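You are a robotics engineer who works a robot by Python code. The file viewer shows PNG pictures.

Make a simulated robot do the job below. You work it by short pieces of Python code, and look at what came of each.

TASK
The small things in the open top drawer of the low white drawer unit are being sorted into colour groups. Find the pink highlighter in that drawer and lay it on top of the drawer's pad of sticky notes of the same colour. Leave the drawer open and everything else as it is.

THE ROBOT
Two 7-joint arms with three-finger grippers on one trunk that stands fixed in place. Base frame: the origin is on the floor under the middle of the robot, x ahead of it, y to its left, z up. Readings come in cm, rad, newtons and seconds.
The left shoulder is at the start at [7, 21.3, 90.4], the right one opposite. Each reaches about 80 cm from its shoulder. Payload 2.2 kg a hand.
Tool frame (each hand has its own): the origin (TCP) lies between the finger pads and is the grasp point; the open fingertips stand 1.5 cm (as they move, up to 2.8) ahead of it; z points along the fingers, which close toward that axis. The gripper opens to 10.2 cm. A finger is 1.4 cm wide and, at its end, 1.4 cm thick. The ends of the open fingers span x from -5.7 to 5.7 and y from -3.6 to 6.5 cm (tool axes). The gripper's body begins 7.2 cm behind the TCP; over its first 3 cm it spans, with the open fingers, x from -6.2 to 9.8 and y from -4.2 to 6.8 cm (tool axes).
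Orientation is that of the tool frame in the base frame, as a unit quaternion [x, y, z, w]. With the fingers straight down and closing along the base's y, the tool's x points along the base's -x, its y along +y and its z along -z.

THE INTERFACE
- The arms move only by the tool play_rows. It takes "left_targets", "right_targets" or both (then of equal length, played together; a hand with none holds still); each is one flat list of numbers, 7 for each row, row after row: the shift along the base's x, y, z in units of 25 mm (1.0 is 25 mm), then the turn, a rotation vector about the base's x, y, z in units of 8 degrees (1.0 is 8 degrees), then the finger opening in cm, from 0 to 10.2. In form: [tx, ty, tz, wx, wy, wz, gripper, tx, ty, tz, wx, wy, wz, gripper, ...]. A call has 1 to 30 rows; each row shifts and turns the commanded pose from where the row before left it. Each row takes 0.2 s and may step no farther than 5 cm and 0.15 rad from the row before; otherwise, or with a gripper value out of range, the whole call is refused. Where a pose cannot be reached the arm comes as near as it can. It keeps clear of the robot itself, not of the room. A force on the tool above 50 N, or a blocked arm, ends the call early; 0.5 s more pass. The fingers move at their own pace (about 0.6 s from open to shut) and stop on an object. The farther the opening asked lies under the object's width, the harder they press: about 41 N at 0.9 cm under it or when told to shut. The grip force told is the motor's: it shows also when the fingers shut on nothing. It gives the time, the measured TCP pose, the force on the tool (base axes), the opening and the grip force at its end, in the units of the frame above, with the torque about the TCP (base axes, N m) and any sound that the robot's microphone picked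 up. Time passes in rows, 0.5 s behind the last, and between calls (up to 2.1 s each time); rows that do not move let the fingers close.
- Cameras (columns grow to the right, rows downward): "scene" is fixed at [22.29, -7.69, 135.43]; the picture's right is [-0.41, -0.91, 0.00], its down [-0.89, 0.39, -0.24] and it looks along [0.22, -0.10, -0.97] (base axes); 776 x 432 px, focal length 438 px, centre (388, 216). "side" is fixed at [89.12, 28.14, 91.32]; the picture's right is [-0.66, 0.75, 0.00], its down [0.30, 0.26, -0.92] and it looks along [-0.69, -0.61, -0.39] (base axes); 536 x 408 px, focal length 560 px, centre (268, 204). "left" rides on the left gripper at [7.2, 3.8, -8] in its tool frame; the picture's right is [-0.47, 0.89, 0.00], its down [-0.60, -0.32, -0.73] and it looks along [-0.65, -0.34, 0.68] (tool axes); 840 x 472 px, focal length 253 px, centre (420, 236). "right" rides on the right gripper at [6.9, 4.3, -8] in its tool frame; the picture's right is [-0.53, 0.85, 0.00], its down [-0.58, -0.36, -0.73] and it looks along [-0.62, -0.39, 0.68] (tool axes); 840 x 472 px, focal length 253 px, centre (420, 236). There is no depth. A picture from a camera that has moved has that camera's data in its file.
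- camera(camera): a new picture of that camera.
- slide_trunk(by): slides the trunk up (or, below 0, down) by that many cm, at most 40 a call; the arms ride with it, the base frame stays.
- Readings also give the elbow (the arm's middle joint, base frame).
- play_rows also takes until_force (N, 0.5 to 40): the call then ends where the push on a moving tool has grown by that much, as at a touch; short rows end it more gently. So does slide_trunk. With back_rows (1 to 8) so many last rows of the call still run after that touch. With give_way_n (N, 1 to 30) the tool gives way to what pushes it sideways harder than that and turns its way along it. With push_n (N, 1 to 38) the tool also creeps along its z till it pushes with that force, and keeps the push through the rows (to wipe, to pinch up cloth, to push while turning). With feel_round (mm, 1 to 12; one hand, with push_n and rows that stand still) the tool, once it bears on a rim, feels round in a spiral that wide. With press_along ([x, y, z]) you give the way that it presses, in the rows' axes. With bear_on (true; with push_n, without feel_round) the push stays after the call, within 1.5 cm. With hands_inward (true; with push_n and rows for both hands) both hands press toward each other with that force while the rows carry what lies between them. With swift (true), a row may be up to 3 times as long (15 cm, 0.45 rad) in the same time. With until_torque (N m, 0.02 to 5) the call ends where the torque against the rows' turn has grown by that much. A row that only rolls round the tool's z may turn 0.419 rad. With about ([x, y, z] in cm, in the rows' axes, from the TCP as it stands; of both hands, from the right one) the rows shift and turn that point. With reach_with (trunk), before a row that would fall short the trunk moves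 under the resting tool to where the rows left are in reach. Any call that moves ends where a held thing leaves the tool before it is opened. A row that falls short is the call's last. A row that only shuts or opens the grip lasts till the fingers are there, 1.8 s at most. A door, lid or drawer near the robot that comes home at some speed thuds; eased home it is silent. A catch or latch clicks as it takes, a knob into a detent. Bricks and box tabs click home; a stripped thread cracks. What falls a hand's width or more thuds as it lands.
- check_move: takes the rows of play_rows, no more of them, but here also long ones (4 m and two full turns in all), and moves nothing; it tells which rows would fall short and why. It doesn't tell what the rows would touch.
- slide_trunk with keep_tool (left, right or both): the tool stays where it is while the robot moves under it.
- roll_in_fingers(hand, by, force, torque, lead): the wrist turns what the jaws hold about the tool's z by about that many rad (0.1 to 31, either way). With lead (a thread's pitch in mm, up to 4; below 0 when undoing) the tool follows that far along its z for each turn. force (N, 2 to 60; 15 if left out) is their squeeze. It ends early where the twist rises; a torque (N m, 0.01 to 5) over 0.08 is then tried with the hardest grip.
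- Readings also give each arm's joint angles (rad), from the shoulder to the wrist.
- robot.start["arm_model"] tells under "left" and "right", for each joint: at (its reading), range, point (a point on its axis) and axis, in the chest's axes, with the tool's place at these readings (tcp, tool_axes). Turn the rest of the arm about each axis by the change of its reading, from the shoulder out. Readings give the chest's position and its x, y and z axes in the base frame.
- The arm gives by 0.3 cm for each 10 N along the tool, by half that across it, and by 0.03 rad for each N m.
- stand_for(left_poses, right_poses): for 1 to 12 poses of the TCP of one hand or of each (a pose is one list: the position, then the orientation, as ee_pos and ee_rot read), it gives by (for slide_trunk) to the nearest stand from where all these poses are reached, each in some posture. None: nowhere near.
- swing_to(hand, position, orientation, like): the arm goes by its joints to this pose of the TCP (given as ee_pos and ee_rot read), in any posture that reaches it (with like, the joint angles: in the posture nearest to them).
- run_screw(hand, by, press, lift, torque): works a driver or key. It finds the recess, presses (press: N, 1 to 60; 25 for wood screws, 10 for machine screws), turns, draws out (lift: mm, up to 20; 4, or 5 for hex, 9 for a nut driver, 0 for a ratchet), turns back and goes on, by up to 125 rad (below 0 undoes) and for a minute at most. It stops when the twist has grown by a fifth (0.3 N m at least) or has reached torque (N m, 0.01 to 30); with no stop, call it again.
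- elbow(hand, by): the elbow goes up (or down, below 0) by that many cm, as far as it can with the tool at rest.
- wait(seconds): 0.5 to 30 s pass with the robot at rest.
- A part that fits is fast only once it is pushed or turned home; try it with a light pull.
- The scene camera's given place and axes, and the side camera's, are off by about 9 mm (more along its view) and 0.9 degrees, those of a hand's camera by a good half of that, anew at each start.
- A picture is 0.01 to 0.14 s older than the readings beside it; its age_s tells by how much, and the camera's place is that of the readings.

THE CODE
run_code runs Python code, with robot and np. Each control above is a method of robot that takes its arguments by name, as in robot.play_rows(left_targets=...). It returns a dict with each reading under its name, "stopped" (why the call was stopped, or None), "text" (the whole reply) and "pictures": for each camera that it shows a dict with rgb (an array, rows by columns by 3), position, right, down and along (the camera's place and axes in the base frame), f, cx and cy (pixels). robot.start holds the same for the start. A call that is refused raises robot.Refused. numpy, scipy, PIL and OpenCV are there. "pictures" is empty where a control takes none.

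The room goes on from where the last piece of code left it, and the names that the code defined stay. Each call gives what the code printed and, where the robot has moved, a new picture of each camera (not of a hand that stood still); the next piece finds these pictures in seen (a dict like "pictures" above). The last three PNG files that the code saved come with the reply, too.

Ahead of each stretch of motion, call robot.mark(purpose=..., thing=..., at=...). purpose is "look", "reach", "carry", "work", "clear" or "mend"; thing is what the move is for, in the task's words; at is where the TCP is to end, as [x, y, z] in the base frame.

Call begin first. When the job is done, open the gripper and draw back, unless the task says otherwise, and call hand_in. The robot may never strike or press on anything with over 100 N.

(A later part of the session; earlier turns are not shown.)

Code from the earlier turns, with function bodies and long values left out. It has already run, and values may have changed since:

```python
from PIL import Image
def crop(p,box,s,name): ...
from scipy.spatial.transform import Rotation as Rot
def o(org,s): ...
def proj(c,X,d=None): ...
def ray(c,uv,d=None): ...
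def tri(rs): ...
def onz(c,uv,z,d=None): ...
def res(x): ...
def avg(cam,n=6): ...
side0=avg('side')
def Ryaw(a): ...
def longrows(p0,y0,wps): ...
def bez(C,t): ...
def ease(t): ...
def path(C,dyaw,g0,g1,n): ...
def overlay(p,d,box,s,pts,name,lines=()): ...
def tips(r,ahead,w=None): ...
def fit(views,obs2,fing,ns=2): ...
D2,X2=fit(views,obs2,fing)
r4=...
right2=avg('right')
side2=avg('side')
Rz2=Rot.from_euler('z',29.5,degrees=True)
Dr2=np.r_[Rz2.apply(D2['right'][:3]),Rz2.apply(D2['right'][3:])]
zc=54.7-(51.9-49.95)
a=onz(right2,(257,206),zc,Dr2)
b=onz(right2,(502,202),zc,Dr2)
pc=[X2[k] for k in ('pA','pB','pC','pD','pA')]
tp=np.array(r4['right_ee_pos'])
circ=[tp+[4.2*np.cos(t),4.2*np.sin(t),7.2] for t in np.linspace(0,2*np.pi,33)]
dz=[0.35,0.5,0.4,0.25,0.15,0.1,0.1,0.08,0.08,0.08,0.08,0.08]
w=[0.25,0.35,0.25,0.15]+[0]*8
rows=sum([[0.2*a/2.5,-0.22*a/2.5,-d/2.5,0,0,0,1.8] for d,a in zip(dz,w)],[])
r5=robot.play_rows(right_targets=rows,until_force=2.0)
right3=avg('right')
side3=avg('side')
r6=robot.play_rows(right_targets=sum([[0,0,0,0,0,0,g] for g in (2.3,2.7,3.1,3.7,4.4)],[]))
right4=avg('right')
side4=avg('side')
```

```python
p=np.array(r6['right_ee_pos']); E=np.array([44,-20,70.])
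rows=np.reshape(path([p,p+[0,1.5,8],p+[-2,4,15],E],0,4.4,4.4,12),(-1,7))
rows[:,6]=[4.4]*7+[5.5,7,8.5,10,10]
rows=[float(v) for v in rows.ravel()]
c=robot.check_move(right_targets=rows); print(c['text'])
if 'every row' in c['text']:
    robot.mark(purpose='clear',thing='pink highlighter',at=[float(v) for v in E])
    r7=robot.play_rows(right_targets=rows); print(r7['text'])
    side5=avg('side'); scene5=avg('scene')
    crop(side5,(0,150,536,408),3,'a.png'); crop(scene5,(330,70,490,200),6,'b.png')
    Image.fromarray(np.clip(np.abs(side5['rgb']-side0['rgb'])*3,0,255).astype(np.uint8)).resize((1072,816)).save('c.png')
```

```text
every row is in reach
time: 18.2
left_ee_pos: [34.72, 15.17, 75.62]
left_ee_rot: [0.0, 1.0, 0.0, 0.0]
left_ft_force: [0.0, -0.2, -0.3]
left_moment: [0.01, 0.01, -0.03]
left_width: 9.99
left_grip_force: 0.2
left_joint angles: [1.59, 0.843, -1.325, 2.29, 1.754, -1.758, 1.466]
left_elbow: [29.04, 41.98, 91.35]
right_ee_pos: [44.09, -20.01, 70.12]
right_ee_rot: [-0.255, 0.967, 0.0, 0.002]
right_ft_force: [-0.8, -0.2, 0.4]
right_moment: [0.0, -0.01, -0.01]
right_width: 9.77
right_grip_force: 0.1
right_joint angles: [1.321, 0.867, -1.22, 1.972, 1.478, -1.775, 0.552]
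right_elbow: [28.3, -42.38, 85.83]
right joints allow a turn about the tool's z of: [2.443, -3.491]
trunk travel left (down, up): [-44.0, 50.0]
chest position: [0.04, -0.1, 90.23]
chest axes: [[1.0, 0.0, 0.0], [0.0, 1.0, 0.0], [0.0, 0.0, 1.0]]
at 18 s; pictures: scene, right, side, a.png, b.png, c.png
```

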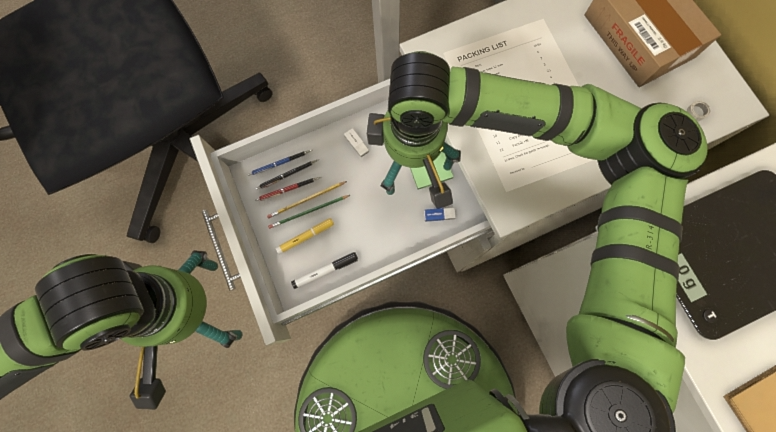

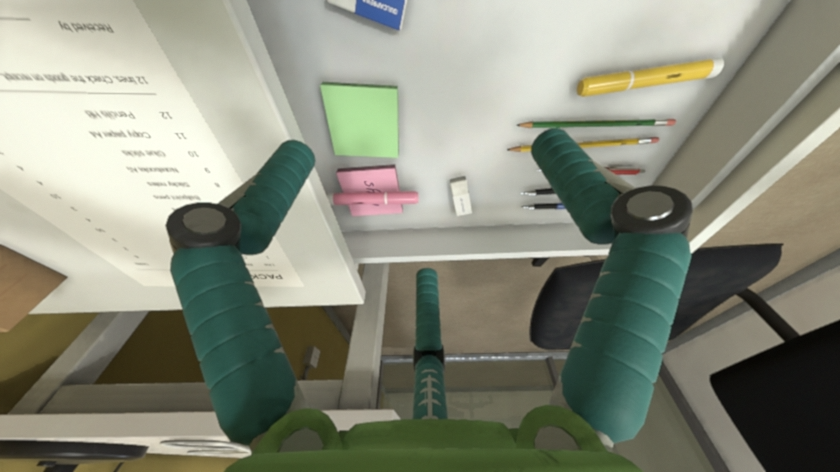

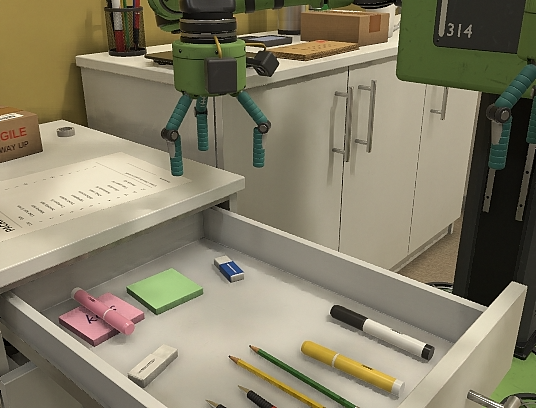

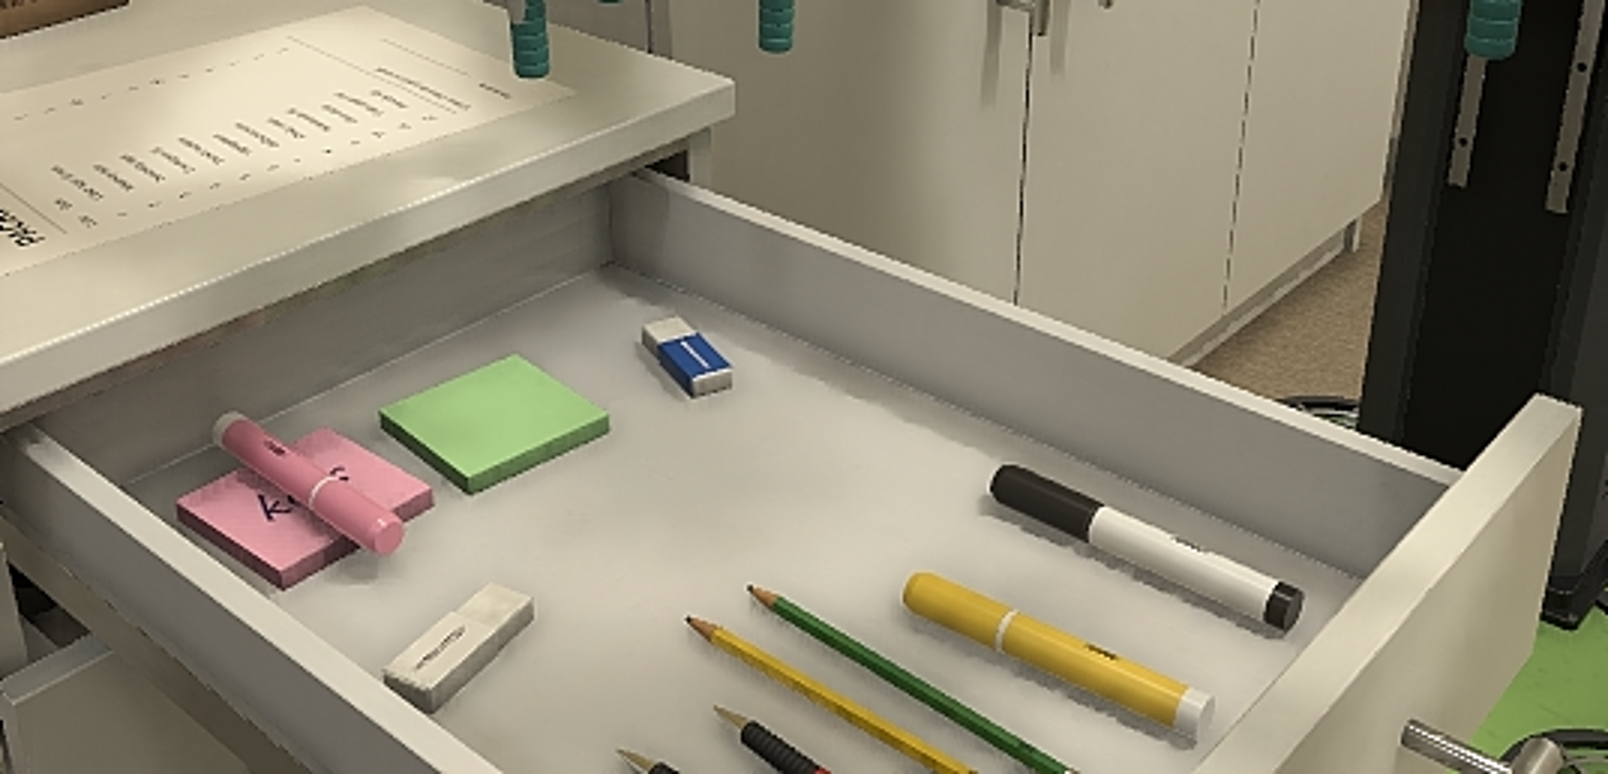

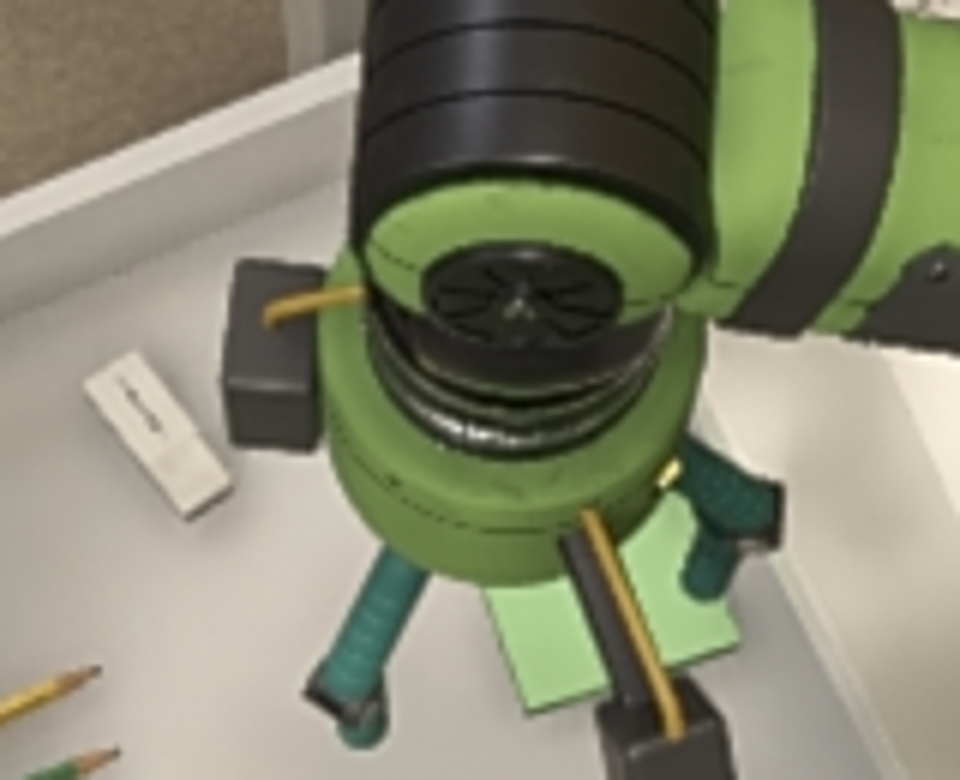

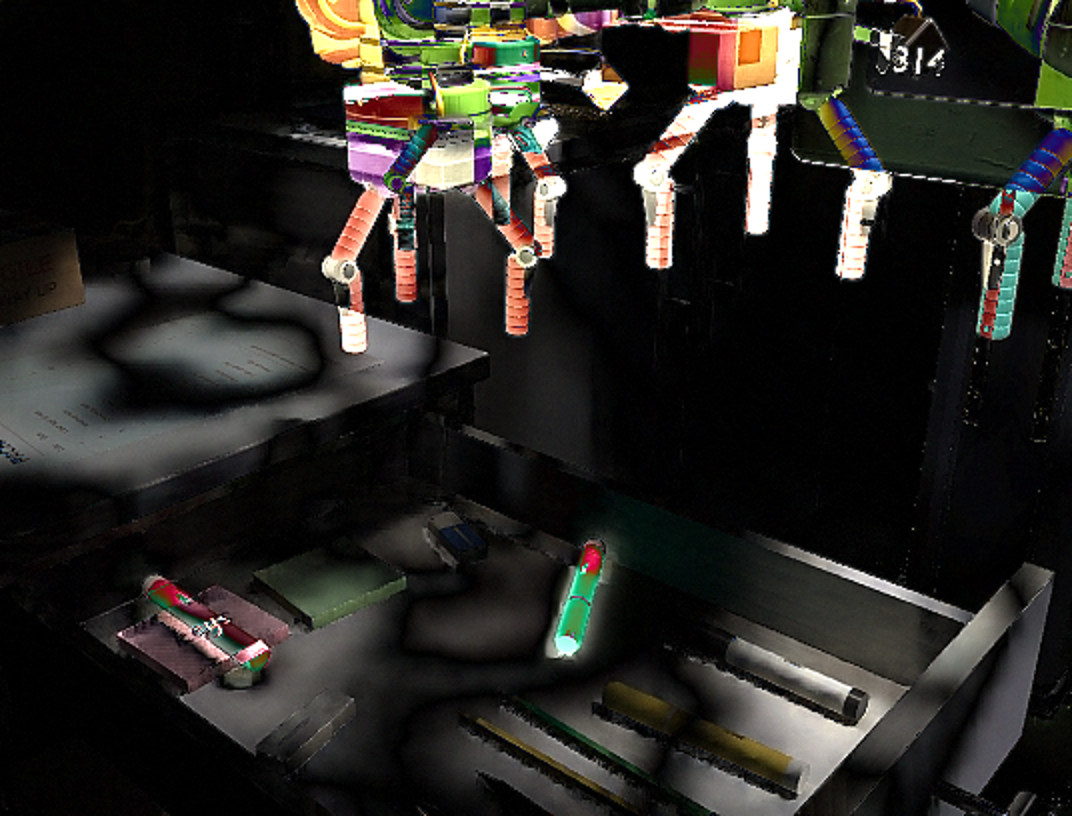

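Request:
hand_in()

```text
Handed in.
```

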